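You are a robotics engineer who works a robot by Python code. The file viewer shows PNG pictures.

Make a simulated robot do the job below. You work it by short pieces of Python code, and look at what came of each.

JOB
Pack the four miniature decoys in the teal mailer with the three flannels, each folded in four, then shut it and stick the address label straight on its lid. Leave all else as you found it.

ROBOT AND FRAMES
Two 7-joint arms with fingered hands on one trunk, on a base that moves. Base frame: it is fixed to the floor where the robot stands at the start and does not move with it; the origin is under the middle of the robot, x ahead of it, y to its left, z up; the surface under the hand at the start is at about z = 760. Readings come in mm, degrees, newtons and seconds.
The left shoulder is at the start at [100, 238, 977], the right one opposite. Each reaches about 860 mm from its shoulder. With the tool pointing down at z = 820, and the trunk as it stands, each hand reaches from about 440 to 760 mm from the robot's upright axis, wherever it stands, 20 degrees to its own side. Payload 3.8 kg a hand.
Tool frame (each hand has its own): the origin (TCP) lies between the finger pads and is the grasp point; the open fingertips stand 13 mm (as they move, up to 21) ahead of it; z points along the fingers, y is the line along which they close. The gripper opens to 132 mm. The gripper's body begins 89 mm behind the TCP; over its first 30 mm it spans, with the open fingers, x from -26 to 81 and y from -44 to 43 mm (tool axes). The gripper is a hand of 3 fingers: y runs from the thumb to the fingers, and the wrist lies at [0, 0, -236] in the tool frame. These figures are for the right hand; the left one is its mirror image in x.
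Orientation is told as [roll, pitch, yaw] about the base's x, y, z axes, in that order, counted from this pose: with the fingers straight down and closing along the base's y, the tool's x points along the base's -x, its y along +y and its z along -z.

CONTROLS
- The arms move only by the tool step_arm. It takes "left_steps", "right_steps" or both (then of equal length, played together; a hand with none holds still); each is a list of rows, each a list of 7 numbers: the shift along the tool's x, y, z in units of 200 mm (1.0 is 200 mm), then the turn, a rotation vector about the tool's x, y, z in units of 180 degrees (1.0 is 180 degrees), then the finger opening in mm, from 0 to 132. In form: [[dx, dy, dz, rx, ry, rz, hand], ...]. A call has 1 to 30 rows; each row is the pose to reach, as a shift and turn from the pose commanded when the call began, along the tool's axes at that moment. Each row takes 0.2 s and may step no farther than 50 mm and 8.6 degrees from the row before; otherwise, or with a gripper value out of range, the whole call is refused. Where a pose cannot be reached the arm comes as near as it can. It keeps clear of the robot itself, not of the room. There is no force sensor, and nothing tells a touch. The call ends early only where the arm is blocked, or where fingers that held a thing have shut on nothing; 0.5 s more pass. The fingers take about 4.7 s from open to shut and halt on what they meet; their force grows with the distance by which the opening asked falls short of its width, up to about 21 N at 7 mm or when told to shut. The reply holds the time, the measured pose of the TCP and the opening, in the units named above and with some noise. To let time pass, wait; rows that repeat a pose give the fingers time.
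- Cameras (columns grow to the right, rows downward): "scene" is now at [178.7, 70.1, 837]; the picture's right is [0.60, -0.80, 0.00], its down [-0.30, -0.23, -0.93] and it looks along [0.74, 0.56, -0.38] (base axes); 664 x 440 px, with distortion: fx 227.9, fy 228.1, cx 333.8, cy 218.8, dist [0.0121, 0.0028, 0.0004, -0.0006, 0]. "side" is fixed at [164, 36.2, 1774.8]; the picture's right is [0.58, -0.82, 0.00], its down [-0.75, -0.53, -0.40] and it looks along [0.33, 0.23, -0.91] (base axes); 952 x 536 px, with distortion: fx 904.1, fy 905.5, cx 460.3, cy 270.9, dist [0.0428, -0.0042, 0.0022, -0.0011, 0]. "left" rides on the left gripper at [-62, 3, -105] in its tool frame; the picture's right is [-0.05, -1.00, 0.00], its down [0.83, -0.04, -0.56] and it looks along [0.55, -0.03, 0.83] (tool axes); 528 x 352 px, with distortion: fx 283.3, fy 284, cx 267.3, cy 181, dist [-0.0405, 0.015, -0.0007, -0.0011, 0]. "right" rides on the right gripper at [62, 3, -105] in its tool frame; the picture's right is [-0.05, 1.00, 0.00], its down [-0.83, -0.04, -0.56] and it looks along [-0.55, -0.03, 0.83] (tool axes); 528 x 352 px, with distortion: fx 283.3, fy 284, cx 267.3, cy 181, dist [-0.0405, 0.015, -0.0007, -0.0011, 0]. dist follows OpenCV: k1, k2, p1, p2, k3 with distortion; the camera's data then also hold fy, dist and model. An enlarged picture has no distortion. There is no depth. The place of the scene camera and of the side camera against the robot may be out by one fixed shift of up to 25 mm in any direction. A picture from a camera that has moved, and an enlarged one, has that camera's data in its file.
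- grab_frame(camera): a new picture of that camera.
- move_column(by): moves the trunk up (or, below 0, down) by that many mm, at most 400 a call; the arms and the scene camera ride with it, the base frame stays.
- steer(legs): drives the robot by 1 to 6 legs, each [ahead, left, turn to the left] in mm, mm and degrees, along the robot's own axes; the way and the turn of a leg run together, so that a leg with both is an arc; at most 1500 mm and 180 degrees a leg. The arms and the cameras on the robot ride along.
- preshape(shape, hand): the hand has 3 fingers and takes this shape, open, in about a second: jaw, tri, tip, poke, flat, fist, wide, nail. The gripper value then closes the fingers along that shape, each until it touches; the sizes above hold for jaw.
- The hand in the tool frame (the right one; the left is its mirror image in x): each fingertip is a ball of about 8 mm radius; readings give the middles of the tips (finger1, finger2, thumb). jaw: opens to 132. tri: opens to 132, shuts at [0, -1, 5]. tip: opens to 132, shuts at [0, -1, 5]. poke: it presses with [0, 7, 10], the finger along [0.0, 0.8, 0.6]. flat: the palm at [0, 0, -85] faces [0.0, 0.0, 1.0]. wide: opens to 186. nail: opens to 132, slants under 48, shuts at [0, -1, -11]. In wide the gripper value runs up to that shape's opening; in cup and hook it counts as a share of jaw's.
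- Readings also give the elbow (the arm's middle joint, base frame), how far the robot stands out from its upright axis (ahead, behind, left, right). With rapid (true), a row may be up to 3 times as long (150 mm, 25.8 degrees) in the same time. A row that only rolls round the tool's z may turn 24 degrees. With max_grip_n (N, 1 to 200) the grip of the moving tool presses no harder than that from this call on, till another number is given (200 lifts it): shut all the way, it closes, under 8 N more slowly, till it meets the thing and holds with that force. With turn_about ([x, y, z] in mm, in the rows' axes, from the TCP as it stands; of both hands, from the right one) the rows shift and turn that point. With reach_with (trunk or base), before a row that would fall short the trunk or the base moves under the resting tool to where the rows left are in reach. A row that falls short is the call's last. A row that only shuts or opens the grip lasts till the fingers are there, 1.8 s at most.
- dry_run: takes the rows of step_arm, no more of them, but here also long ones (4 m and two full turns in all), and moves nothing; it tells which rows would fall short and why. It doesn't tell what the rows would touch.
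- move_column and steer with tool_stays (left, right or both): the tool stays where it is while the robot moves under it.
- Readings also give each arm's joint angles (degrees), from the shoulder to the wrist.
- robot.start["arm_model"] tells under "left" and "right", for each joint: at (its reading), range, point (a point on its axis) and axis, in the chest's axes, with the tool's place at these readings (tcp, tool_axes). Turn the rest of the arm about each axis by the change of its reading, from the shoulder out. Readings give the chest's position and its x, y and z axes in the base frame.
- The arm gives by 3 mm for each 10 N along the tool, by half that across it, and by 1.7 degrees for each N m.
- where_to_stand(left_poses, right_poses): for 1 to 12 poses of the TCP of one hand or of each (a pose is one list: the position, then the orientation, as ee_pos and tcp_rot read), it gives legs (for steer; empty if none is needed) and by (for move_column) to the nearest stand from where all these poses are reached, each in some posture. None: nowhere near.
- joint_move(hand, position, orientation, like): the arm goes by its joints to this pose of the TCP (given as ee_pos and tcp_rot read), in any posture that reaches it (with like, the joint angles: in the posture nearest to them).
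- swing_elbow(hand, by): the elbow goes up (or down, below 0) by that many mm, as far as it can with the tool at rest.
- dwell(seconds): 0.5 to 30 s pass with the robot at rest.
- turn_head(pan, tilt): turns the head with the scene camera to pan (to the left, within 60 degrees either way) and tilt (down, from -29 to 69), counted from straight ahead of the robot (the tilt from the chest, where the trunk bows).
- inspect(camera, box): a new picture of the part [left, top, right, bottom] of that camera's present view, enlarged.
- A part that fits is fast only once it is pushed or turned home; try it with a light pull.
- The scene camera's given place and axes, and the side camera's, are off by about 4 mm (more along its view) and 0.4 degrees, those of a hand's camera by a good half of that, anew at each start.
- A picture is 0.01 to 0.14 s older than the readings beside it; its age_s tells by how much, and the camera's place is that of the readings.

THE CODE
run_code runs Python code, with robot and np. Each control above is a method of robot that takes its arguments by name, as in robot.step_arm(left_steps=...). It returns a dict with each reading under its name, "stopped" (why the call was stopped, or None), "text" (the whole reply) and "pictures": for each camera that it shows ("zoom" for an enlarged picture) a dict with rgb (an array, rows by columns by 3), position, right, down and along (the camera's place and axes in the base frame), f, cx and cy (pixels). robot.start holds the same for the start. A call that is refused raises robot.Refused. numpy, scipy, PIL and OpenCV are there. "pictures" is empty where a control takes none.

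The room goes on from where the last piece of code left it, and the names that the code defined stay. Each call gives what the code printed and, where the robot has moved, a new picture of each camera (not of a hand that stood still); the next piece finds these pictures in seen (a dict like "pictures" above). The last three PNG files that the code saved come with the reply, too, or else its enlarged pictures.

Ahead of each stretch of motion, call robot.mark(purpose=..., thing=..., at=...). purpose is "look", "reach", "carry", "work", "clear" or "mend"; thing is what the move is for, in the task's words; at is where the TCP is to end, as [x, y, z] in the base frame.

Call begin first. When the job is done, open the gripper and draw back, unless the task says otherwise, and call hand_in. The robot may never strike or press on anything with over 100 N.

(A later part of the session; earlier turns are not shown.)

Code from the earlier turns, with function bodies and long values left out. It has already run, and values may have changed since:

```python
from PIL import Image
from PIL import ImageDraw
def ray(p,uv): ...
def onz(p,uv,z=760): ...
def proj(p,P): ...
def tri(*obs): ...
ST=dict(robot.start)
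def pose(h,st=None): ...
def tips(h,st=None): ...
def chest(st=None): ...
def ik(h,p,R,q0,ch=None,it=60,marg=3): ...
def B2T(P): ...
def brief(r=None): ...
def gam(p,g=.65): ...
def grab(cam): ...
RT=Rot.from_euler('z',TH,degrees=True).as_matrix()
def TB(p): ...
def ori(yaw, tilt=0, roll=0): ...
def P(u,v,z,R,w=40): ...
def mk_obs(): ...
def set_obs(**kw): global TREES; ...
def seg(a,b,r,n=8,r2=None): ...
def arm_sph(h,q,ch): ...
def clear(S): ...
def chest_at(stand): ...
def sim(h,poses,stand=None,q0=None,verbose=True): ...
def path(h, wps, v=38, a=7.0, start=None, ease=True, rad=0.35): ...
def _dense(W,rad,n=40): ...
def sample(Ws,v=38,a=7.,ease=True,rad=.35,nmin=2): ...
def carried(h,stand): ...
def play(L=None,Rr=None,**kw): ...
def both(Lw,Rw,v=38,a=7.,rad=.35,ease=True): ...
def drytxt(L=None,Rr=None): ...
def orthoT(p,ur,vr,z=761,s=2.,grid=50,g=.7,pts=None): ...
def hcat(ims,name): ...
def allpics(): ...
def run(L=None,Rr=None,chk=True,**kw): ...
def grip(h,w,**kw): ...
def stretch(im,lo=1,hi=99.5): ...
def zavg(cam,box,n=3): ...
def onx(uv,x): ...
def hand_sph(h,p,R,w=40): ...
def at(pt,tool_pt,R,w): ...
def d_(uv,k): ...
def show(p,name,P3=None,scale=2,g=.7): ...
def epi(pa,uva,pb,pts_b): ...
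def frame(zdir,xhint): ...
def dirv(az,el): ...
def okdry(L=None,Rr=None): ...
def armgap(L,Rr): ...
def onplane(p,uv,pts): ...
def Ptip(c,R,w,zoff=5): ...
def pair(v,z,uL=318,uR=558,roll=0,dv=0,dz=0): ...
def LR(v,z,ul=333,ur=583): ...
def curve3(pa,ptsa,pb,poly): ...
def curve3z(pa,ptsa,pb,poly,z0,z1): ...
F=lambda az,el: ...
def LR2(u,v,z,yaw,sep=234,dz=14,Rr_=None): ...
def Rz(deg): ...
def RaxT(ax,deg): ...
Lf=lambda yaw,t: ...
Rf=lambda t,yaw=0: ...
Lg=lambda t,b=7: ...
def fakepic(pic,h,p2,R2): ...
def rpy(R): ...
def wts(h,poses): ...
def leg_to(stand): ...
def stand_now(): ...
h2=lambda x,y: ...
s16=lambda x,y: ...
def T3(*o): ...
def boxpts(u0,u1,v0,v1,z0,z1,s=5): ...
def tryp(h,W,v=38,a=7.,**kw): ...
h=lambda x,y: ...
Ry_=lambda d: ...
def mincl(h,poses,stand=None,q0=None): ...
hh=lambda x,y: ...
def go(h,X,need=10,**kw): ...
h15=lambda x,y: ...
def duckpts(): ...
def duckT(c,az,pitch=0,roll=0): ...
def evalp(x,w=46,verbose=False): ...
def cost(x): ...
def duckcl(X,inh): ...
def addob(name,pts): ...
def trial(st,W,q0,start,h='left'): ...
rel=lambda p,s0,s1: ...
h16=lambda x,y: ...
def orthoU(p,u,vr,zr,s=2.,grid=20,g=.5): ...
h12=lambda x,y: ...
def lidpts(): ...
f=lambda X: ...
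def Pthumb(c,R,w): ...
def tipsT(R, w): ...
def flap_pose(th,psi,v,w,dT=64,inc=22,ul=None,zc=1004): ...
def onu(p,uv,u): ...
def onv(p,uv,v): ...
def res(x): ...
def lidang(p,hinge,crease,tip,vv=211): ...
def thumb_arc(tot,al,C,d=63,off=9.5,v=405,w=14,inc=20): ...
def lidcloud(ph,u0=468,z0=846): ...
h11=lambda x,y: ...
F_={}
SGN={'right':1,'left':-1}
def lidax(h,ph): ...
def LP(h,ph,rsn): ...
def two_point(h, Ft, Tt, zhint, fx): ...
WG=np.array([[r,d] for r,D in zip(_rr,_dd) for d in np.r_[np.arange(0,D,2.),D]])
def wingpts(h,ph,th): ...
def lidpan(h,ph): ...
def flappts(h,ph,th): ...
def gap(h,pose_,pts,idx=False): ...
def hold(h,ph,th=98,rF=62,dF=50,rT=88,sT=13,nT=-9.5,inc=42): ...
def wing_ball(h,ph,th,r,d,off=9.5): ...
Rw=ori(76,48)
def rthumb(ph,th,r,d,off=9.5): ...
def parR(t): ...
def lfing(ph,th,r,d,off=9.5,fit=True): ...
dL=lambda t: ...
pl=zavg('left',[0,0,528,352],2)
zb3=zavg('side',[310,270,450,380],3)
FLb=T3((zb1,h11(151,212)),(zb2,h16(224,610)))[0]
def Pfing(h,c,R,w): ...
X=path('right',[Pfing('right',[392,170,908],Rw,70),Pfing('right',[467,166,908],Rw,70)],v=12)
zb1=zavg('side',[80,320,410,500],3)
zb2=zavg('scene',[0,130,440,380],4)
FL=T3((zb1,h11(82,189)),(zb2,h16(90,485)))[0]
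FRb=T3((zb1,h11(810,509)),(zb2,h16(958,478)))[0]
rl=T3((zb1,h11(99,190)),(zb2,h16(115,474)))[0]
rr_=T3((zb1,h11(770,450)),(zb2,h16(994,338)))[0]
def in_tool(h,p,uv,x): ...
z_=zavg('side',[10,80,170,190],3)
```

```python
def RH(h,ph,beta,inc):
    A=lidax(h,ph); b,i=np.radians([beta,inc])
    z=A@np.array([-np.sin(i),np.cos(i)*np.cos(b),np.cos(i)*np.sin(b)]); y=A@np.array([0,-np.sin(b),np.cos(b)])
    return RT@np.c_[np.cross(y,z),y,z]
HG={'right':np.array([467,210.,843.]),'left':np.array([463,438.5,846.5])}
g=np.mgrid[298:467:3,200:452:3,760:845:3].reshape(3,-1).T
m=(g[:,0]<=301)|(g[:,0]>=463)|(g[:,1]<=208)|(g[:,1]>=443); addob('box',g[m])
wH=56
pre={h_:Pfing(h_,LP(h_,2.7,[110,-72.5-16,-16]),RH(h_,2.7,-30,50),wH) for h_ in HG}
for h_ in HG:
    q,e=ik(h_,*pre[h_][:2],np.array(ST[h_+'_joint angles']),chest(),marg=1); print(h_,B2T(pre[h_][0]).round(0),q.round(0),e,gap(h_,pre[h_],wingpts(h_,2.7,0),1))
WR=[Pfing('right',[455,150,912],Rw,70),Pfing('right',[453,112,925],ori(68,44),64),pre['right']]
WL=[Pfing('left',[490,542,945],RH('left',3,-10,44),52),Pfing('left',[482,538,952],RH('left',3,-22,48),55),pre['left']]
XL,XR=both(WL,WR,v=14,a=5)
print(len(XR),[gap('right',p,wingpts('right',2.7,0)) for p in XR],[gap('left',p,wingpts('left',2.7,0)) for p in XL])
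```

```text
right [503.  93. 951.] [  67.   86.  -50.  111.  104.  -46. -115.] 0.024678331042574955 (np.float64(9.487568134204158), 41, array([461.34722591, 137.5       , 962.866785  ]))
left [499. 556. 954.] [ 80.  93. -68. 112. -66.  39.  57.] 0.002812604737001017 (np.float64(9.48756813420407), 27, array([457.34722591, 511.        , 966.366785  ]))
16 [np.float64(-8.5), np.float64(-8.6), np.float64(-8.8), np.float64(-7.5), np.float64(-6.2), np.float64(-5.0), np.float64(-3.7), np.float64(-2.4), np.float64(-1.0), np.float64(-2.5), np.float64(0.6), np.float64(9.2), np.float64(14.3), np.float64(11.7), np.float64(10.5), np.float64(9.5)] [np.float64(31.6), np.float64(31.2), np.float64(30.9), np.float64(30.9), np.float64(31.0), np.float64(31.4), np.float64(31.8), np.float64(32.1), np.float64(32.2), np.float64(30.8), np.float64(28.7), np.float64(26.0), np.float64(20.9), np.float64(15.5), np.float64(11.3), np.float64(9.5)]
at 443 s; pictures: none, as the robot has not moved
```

```python
WR=[Pfing('right',[446,158,910],Rw,70),Pfing('right',[446,108,925],ori(68,44),64),pre['right']]
XL,XR=both(WL,WR,v=16,a=6)
print(len(XR),[float(gap('right',p,wingpts('right',2.7,0))) for p in XR])
robot.mark(purpose='reach',thing="mailer's two wings",at=pre['right'][0].tolist())
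r=run(XL,XR); print(ST['left_fingertips'],ST['right_fingertips'])
pl=zavg('left',[100,30,440,260],4); show(pl,'/tmp/a.png',scale=2,g=.55)
pr=zavg('right',[100,30,440,260],5); show(pr,'/tmp/b.png',scale=2,g=.5)
zR=zavg('side',[400,230,500,330],3); zL=zavg('side',[50,120,150,220],3)
hcat([gam(zL,.55)[:,180:780],gam(zR,.55)[:,180:780]],'/tmp/c.png')
```

```text
14 [-8.1, -7.6, -4.9, -2.1, 0.8, 3.5, 6.2, 5.8, 7.1, 13.5, 18.5, 13.0, 10.7, 9.5]
left ikerr 0.3 head 387 qend [ 80.  93. -69. 112. -65.  39.  57.] {}
right ikerr 0.2 head 363 qend [  66.   86.  -49.  111.  104.  -46. -115.] {}
left at [498.1 556.  954.7] err [-0.8  0.3  0.3] ang 0.3 w 56.2 q [80, 93, -69, 112, -65, 39, 57] elb [ 168.  846. 1194.]
right at [502.8  92.6 951.1] err [-0.1 -0.1  0.2] ang 0.2 w 55.4 q [66, 86, -49, 112, 104, -46, -115] elb [ 178. -216. 1150.]
[[-12.0, 35.1, 5.5], [12.4, 35.2, 4.7], [-0.1, -36.5, 4.0]] [[12.1, 35.6, 4.7], [-12.3, 35.5, 5.4], [0.0, -36.8, 5.0]]
at 446 s; pictures: scene, right, left, side, a.png, b.png, c.png
```

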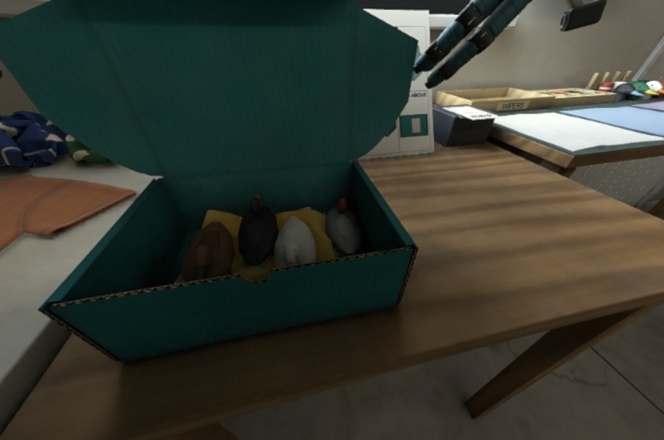

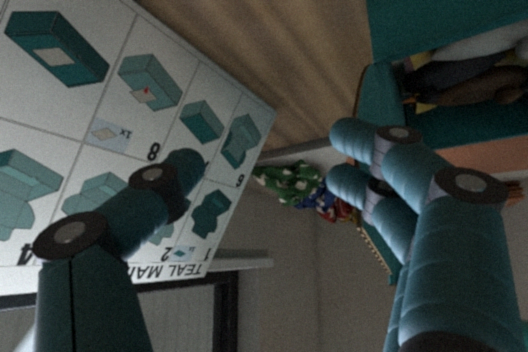

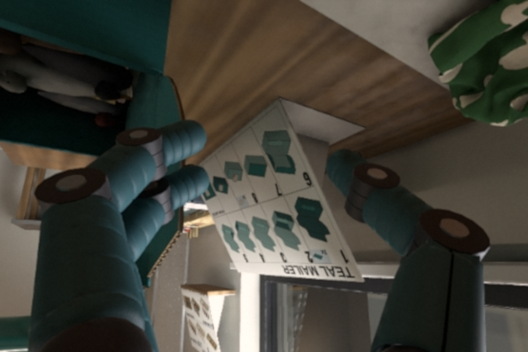

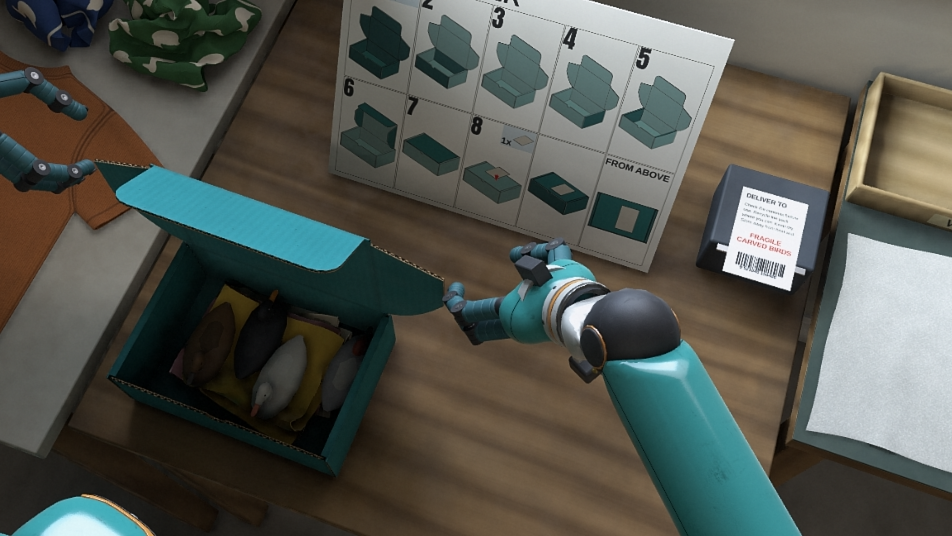

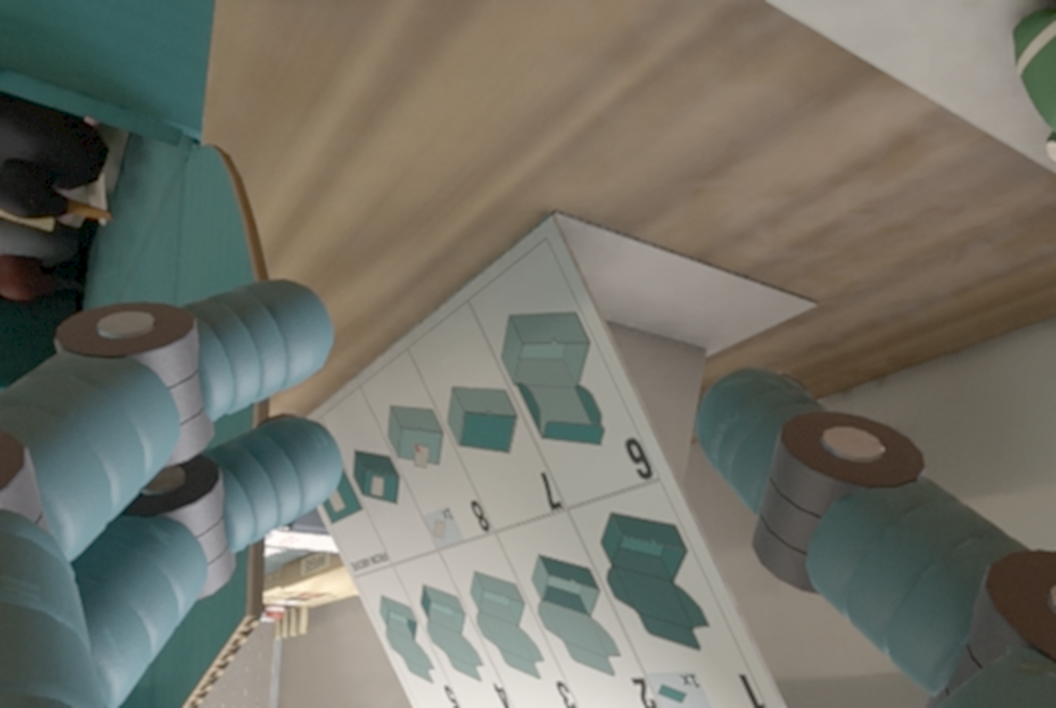

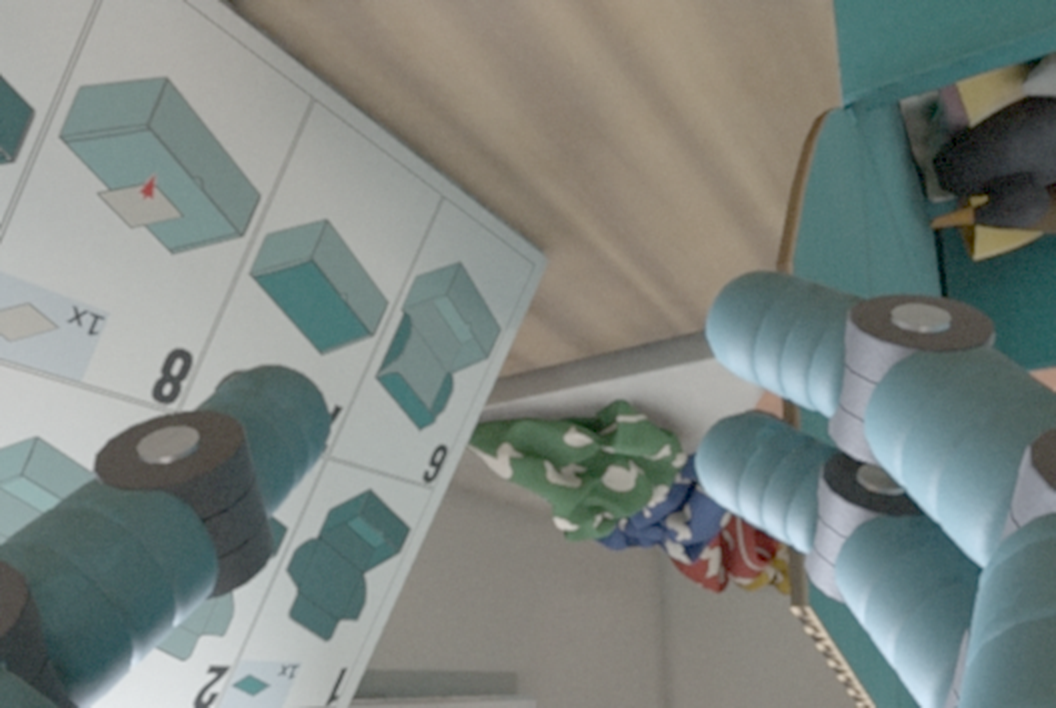

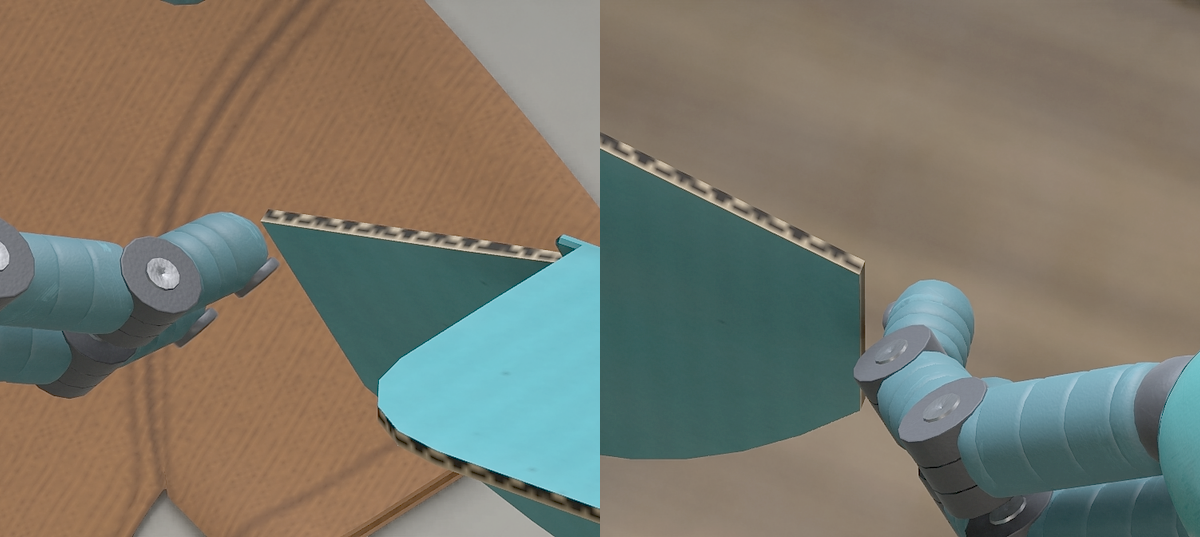

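```python
EC={}
for h_,zs_,ph_,cs,ch_,ts,fi in(('left',zL,pl,(445,216),(256,616),(406,253),1),('right',zR,pr,(442,269),(797,605),(514,319),1)):
    tp=tips(h_)[fi]; off=np.array(ts)-proj(zs_,tp)[0]
    X_,e=tri((zs_,np.array(cs)-off),(ph_,hh(*ch_))); EC[h_]=B2T(X_)
    print(h_,'tip',B2T(tp).round(1),'side px offset',off.round(0),'corner',B2T(X_).round(1),e,'model',LP(h_,2.7,[131,-72.5,0]).round(1))
print('L hinge',onv(pl,hh(200,143),447).round(1),'R hinge',onv(pr,hh(842,108),201).round(1))
zb4=zavg('scene',[300,0,460,190],3); show(zb4,'/tmp/a.png',scale=1.6,g=.45)
zb3=zavg('side',[330,225,470,345],3); show(zb3,'/tmp/b.png',scale=1,g=.5)
```

```text
left tip [473.8 527.5 958. ] side px offset [7. 9.] corner [474.9 510.5 979.6] [0.1, 0.1] model [456.8 511.  977.4]
right tip [478.4 121.6 953.8] side px offset [-8. -0.] corner [475.1 134.  974.1] [0.1, 0.1] model [460.8 137.5 973.9]
L hinge [469.  447.  852.4] R hinge [471.2 201.  839.7]
at 446 s; pictures: a.png, b.png
```

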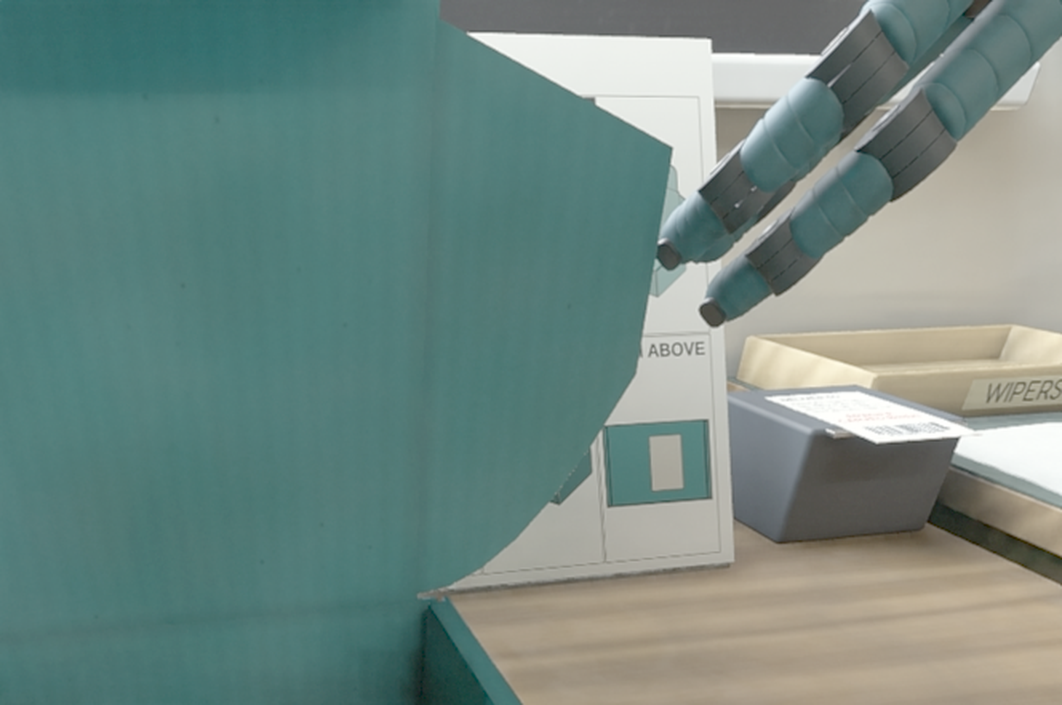

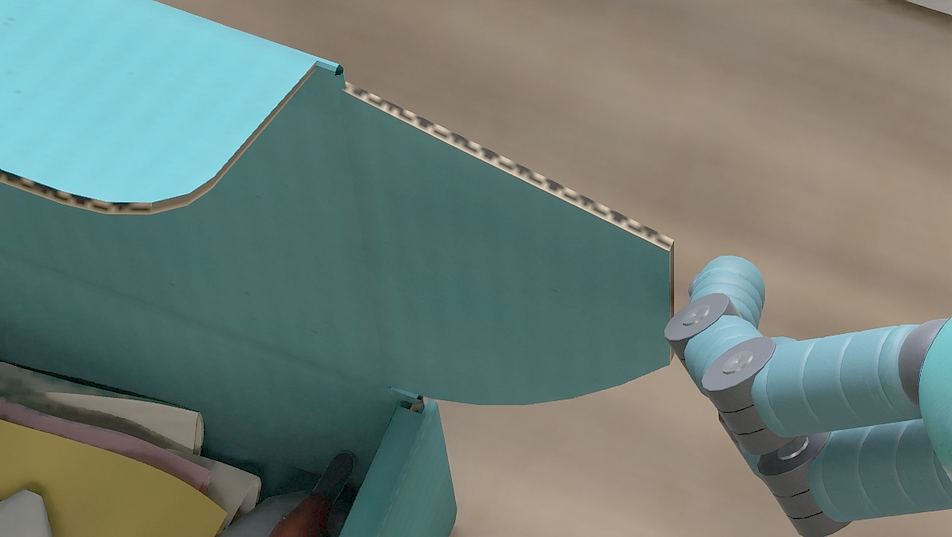

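```python
for nm,a,b in(('wingtop',(668,250),(672,147)),('winglow',(669,365),(636,371)),('root',(342,91),(441,17)),('hinge',(390,388),(417,597)),('wall end',(402,405),(428,606))):
    F_[nm],e=T3((zb3,a),(zb4,h16(*b))); print(nm,F_[nm],e)
zb6=zavg('scene',[0,0,180,190],3); zb5=zavg('side',[80,140,220,270],2)
show(zb6,'/tmp/a.png',scale=1.6,g=.45); show(zb5,'/tmp/b.png',scale=1,g=.5)
```

```text
wingtop [473.9 136.5 974.9] [1.0, 1.0]
winglow [470.8 136.2 916.2] [1.1, 1.1]
root [ 473.5  208.9 1001.2] [0.7, 0.7]
hinge [467.2 209.2 844.9] [1.0, 1.0]
wall end [465.1 205.4 842. ] [1.1, 1.1]
at 446 s; pictures: a.png, b.png
```

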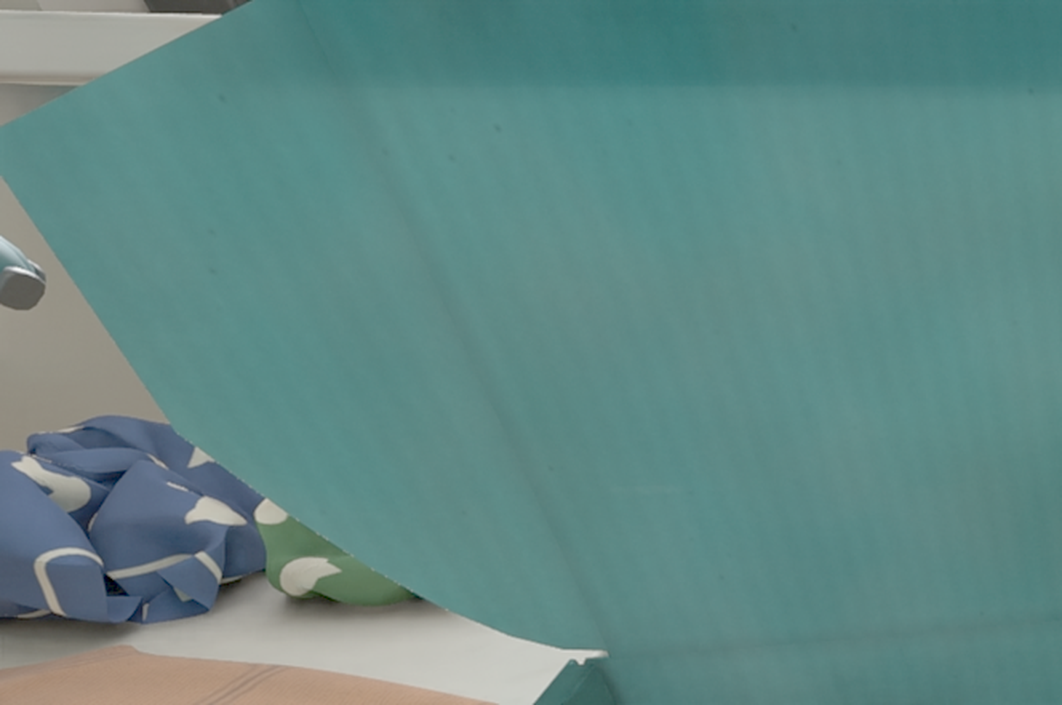

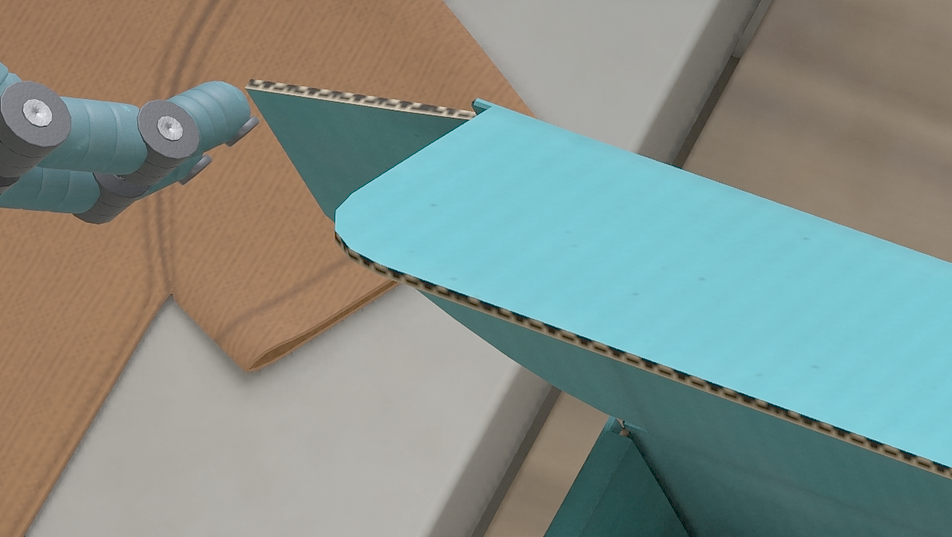

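```python
HG={'right':np.array([469.5,206.7,843.]),'left':np.array([469.5,438,848.])}
def hook(h,ph,th,itf=3.,dn=0,rt=110,beta=-30,inc=50,w=wH):
    t=np.radians(th); E=np.array([rt+6.5,-72.5*np.cos(t)-1.5*np.sin(t),72.5*np.sin(t)-1.5*np.cos(t)])
    return Pfing(h,LP(h,ph,E-[6.5,6.6-itf,9.8-dn]),RH(h,ph,beta,inc),w)
seq=[(-2.3,0,-5,-2),(-2.3,0,-3.5,-4),(-2.3,0,-1,-2),(-2.3,0,1,1),(-1,1.5,2.5,1),(.5,5,3,0),(2,10,3,0),(2.5,16,3,0),(2.5,23,3,0),(2.5,30,3,0),(2.5,36,3,0),(2.5,40,3,0)]
XL=[hook('left',*a) for a in seq]; XR=[hook('right',*a) for a in seq]
print([float(gap('right',p,wingpts('right',a[0],a[1]))) for p,a in zip(XR,seq)])
print([gap('right',hook('right',2.5,t,0),wingpts('right',2.5,t),1)[:2] for t in (0,30,50,60,70,80)])
robot.mark(purpose='work',thing="mailer's two wings",at=hook('right',2.5,98)[0].tolist())
r=run(XL,XR); print(ST['left_fingertips'],ST['right_fingertips'])
z_=zavg('side',[60,130,480,490],2); show(z_,'/tmp/b.png',P3=np.vstack([wingpts('right',2.5,40)[::97],wingpts('left',2.5,40)[::97]])@RT.T,scale=1.1,g=.5)
zR=zavg('side',[350,240,450,340],3); zL=zavg('side',[70,150,170,250],3)
hcat([gam(zL,.55)[:,180:780],gam(zR,.55)[:,180:780]],'/tmp/c.png')
```

```text
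[4.6, 3.7, 0.7, -1.7, -3.1, -3.5, -3.4, -3.2, -3.1, -2.9, -2.8, -2.7]
[(np.float64(-0.6457677622958116), 41), (np.float64(0.0884043565252437), 41), (np.float64(0.47307579429263313), 41), (np.float64(0.6194463794697285), 41), (np.float64(0.6441633746845561), 42), (np.float64(-0.11229787379577694), 43)]
left ikerr 0.3 head 334 qend [ 81.  96. -71. 124. -74.  35.  69.] {}
right ikerr 0.3 head 325 qend [  64.   90.  -50.  124.   97.  -42. -104.] {}
left at [453.8 527.1 954. ] err [-0.4  0.3  0.5] ang 0.3 w 57.9 q [80, 96, -70, 123, -74, 35, 69] elb [ 152.  851. 1204.]
right at [454.1 117.6 948.9] err [-0.1 -0.3  0.4] ang 0.4 w 57.3 q [65, 90, -51, 123, 98, -41, -104] elb [ 160. -223. 1166.]
[[-12.0, 35.1, 5.5], [12.4, 39.6, 5.3], [-0.1, -36.5, 4.0]] [[12.1, 35.6, 4.7], [-12.0, 39.4, 4.4], [0.0, -36.8, 5.0]]
at 449 s; pictures: scene, right, left, side, b.png, c.png
```

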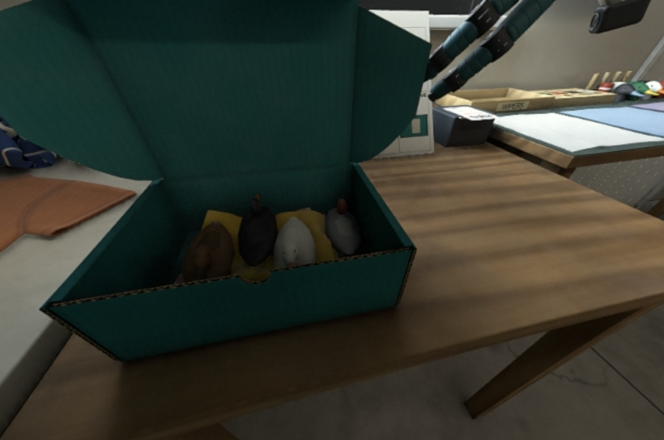

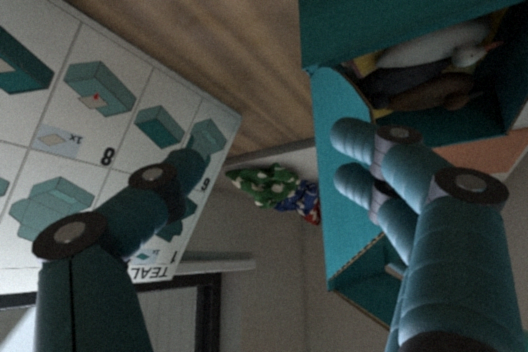

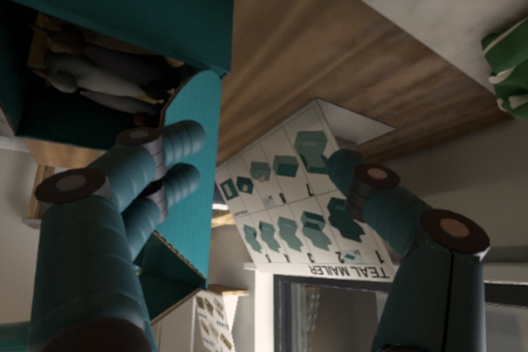

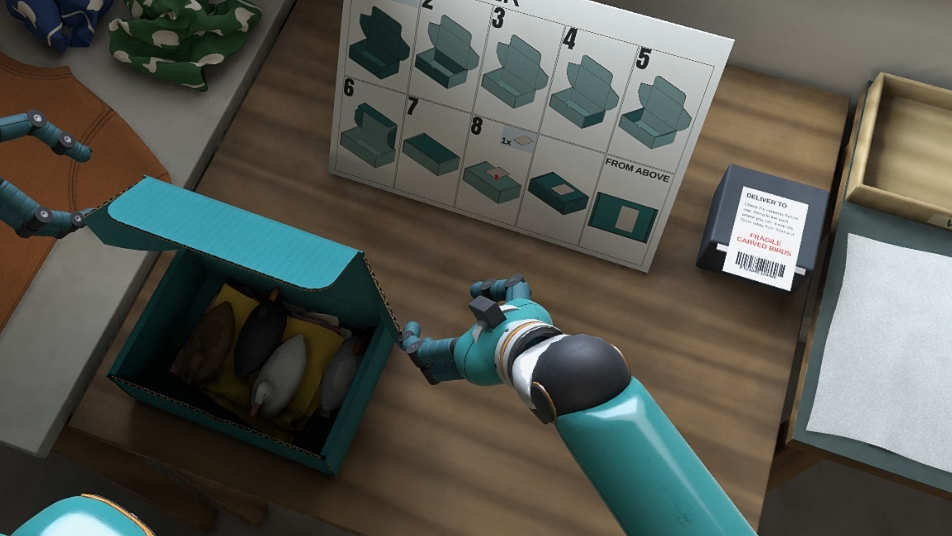

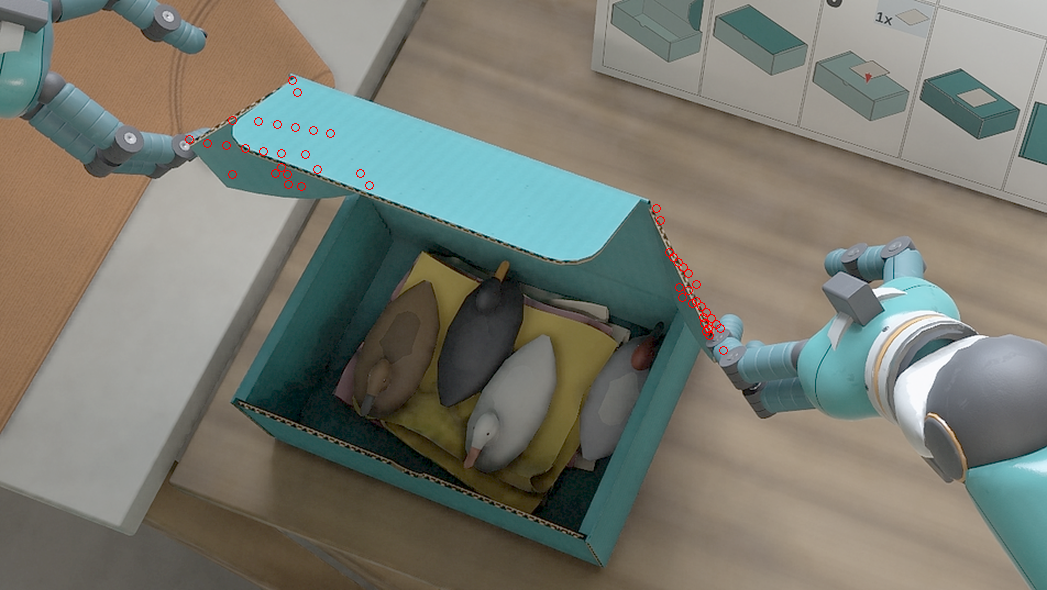

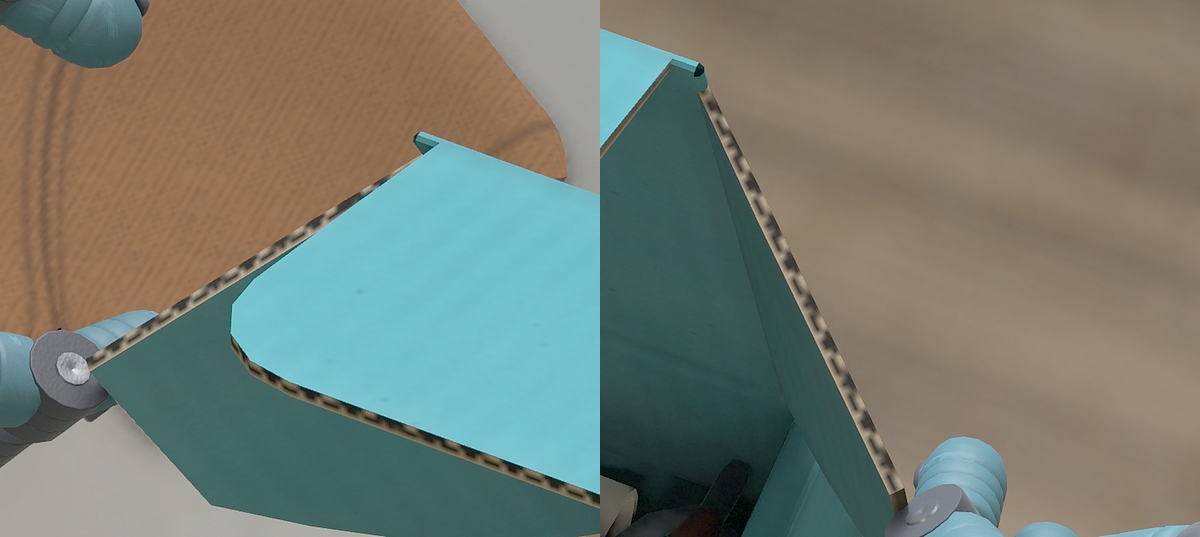

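```python
brief()
```

```text
left T [453.8 527.1 954. ] rot [-2.7, 41.4, 133.1] w 57.9 tip q [79.9, 96.2, -69.7, 123.4, -74.1, 35.1, 68.9] elbT [ 152.  851. 1204.]
right T [454.1 117.6 948.9] rot [-3.0, -41.2, 77.3] w 57.3 tip q [64.9, 90.3, -50.8, 123.4, 97.7, -41.4, -104.3] elbT [ 160. -223. 1166.]
t 448.9 base [-99.6, 299.5, 15.0] chest [-84.3, 303.1, 1144.4] [0.9231, 0.2441, -0.2973] stopped None
at 449 s; pictures: none, as the robot has not moved
```

```python
ps={c:grab(c) for c in ['scene','side','left','right']}
show(ps['scene'],'a.png',scale=2); show(ps['side'],'b.png',scale=1.5)
I=Image.new('RGB',(1584,528)); I.paste(show(ps['left'],None,scale=1.5),(0,0)); I.paste(show(ps['right'],None,scale=1.5),(792,0)); I.save('c.png')
print(wH, SGN, WG.shape, WG[:,0].min(), WG[:,0].max())
```

```text
56 {'right': 1, 'left': -1} (2234, 2) 0.0 156.0
at 449 s; pictures: a.png, b.png, c.png
```

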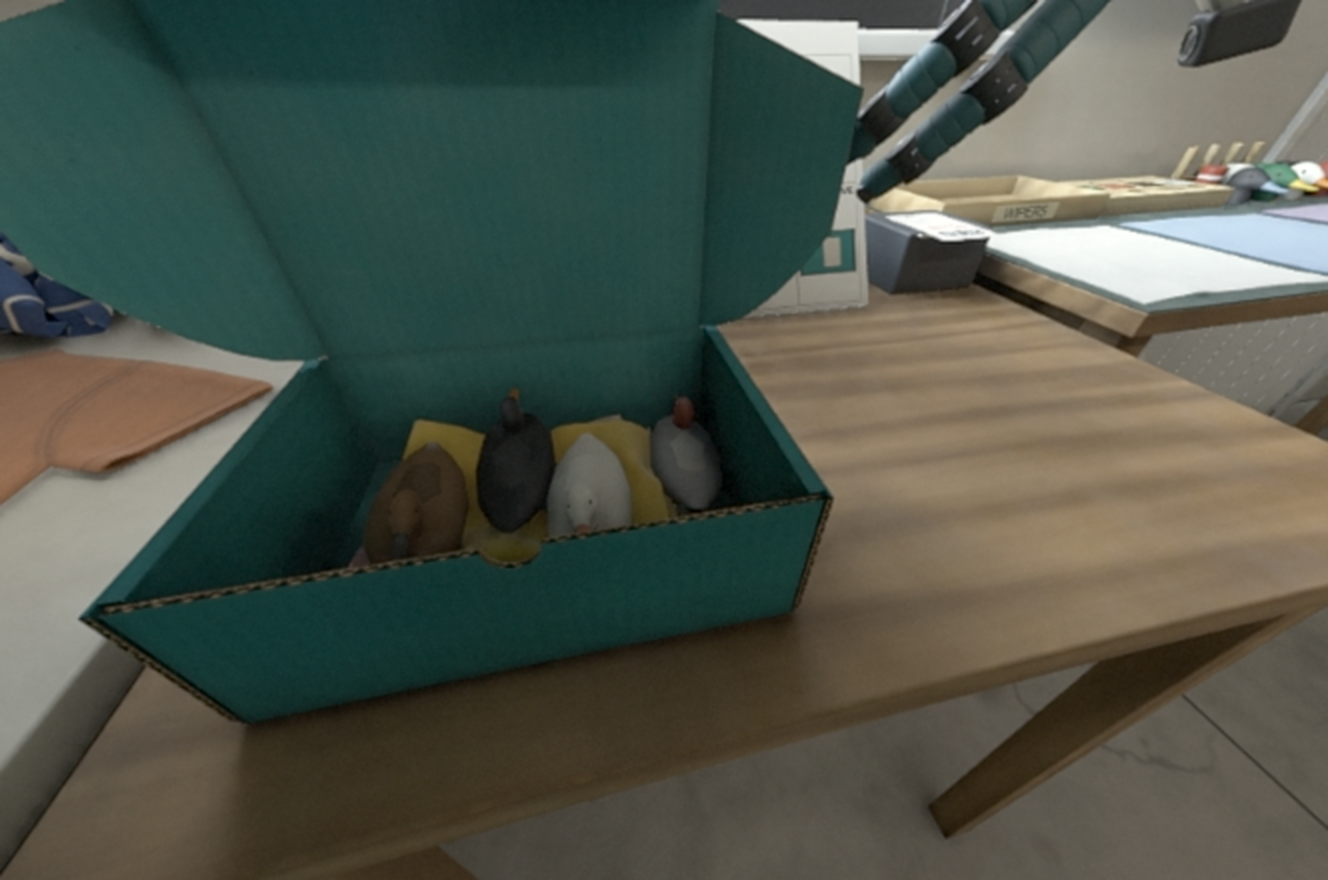

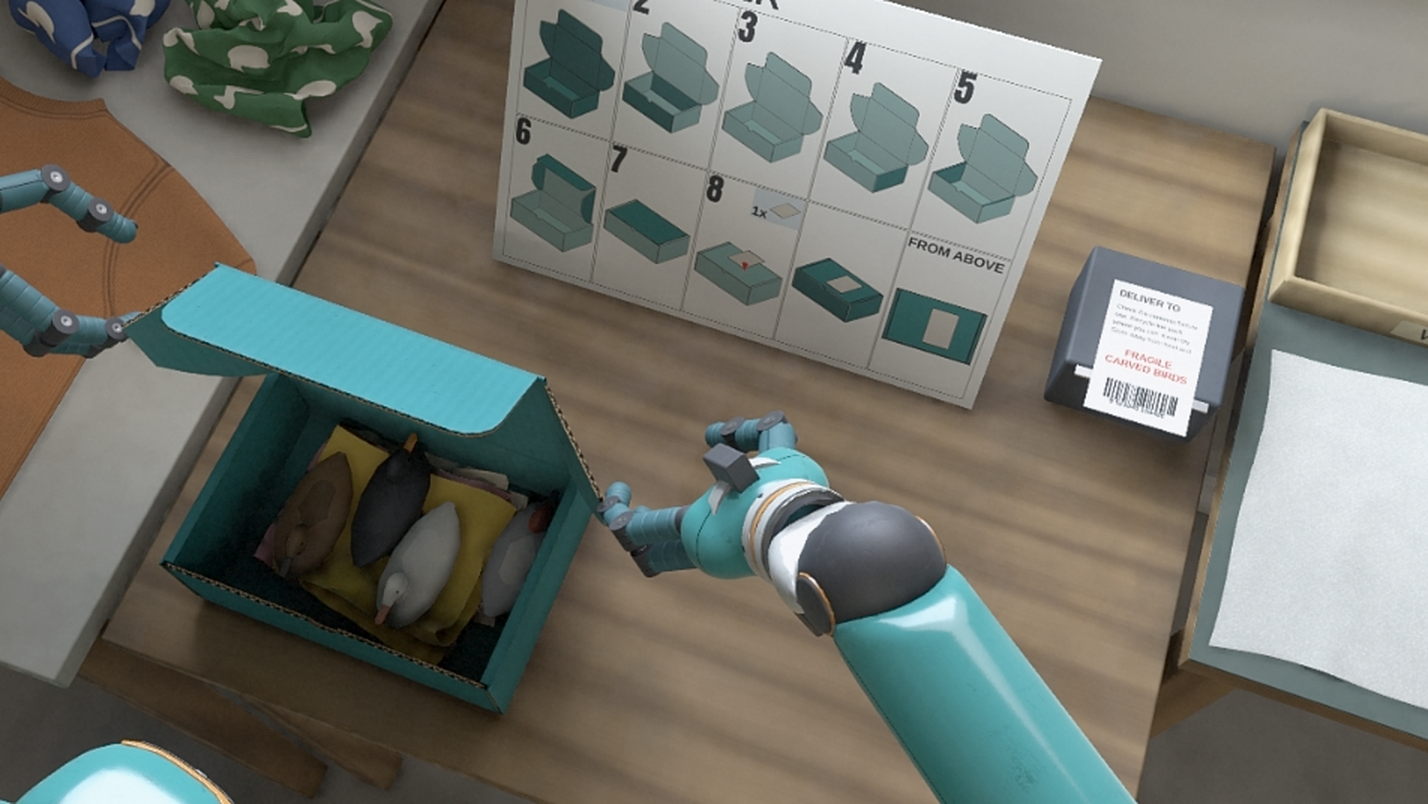

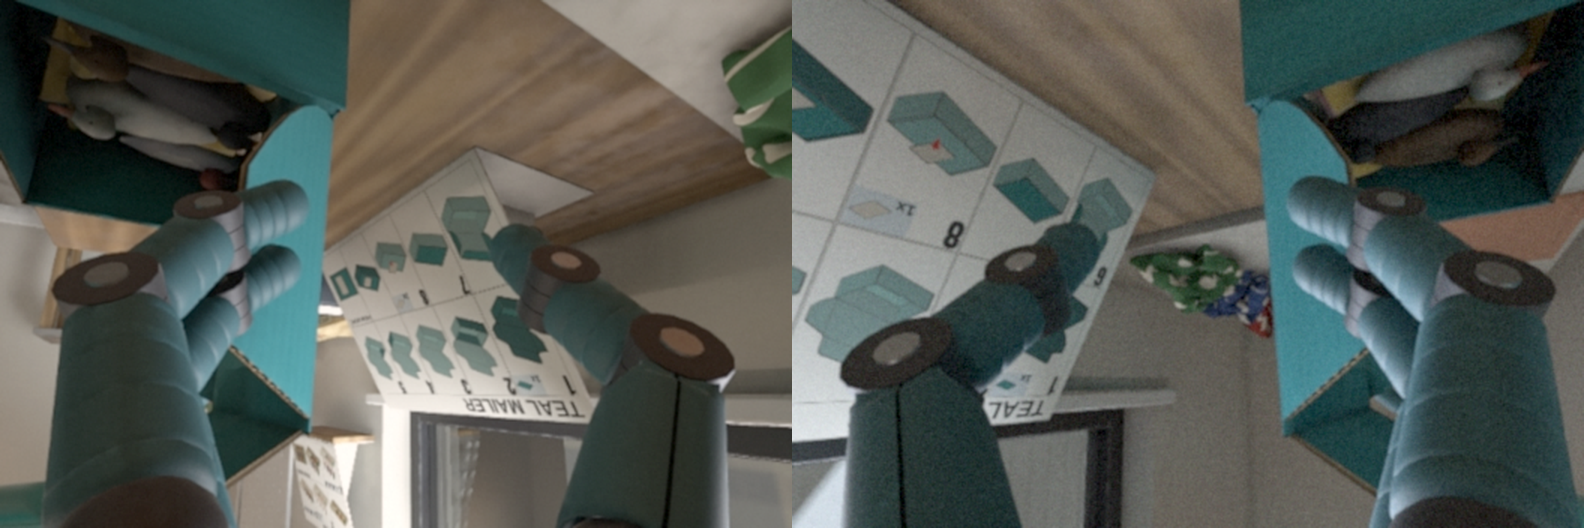

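```python
ths=[48,56,64,72]
Lw=[hook('left',2.5,t) for t in ths]; Rw=[hook('right',2.5,t) for t in ths]
L,Rr=both(Lw,Rw,v=6,a=3)
print(len(L))
robot.mark(purpose='work',thing='lid wings of the teal mailer',at=Rr[-1][0].tolist())
r=run(L,Rr)
for h in('left','right'): print(h,ST[h+'_fingertips'] if h+'_fingertips' in ST else [k for k in ST if 'tip' in k])
```

```text
9
left ikerr 0.1 head 297 qend [ 82.  95. -71. 130. -86.  35.  84.] {}
right ikerr 0.1 head 289 qend [ 66.  88. -52. 130.  87. -42. -91.] {}
left at [431.2 494.5 952.8] err [-0.   0.3  0.3] ang 0.2 w 56.0 q [81, 95, -70, 130, -86, 34, 83] elb [ 160.  849. 1201.]
right at [430.6 151.2 947.6] err [-0.6  0.7  0.1] ang 0.3 w 54.9 q [66, 88, -51, 130, 87, -42, -91] elb [ 170. -219. 1159.]
left [[-12.0, 35.1, 5.5], [11.9, 35.5, 5.2], [-0.1, -36.5, 4.0]]
right [[12.1, 35.6, 4.7], [-12.4, 34.2, 6.8], [0.0, -36.8, 5.0]]
at 451 s; pictures: scene, right, left, side
```

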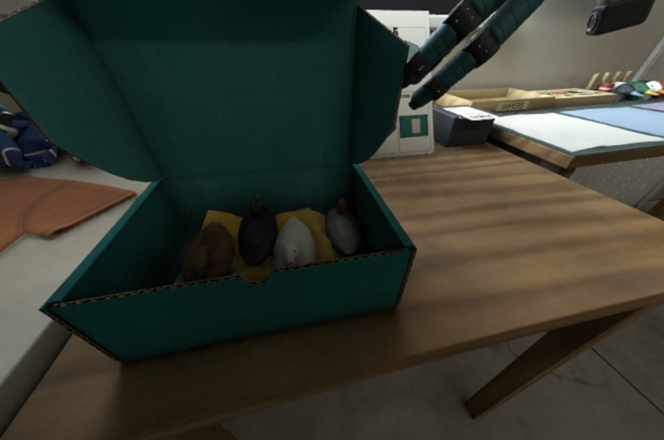

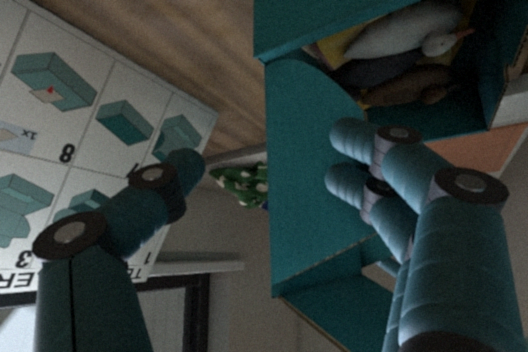

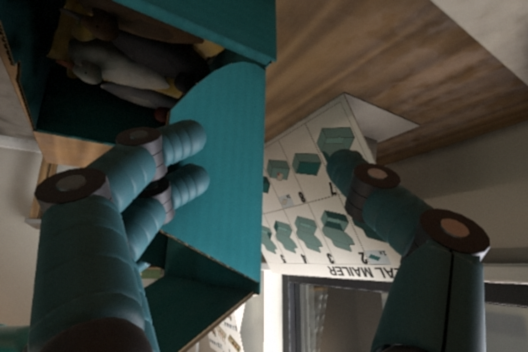

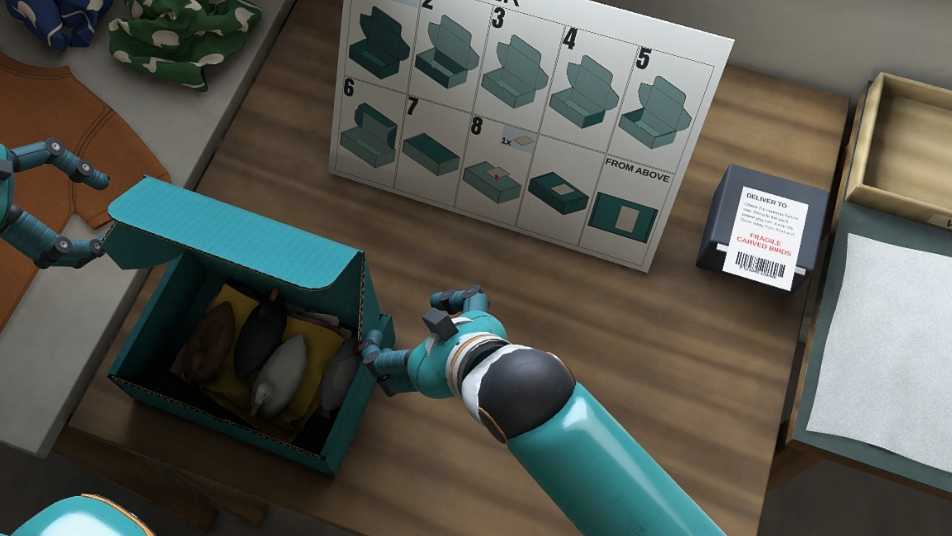

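```python
def wingout(h,ph,th):
    t=np.radians(th); 
    # outline
    rs=np.unique(WG[:,0].round(1)); E=np.array([[r_,WG[np.isclose(WG[:,0].round(1),r_),1].max()] for r_ in rs])[::3]
    C=np.c_[np.arange(0,162,10),np.zeros(17)]
    G=np.vstack([E,C]); return HG[h]+np.c_[G[:,0],-G[:,1]*np.cos(t),G[:,1]*np.sin(t)]@lidax(h,ph).T
def ov(p,ph,thl,thr,scale=2,extra=None):
    pts=np.vstack([wingout('left',ph,thl),wingout('right',ph,thr)]+([extra] if extra is not None else []))
    I=Image.fromarray(gam(p,.7)).resize((int(p['rgb'].shape[1]*scale),int(p['rgb'].shape[0]*scale)),Image.LANCZOS); d=ImageDraw.Draw(I)
    for uv in (proj(p,pts@RT.T)+.5)*scale: d.ellipse([uv[0]-1.5,uv[1]-1.5,uv[0]+1.5,uv[1]+1.5],fill=(255,0,0))
    return I
ps={c:grab(c) for c in ['scene','left','right']}
zs=zavg('side',[60,140,460,500],2)
hcat([ov(ps['left'],2.5,70,70,1.5),ov(ps['right'],2.5,70,70,1.5)],'a.png')
ov(zs,2.5,70,70,1.5).save('b.png'); ov(ps['scene'],2.5,70,70,2).save('c.png')
```

```text
at 451 s; pictures: a.png, b.png, c.png
```

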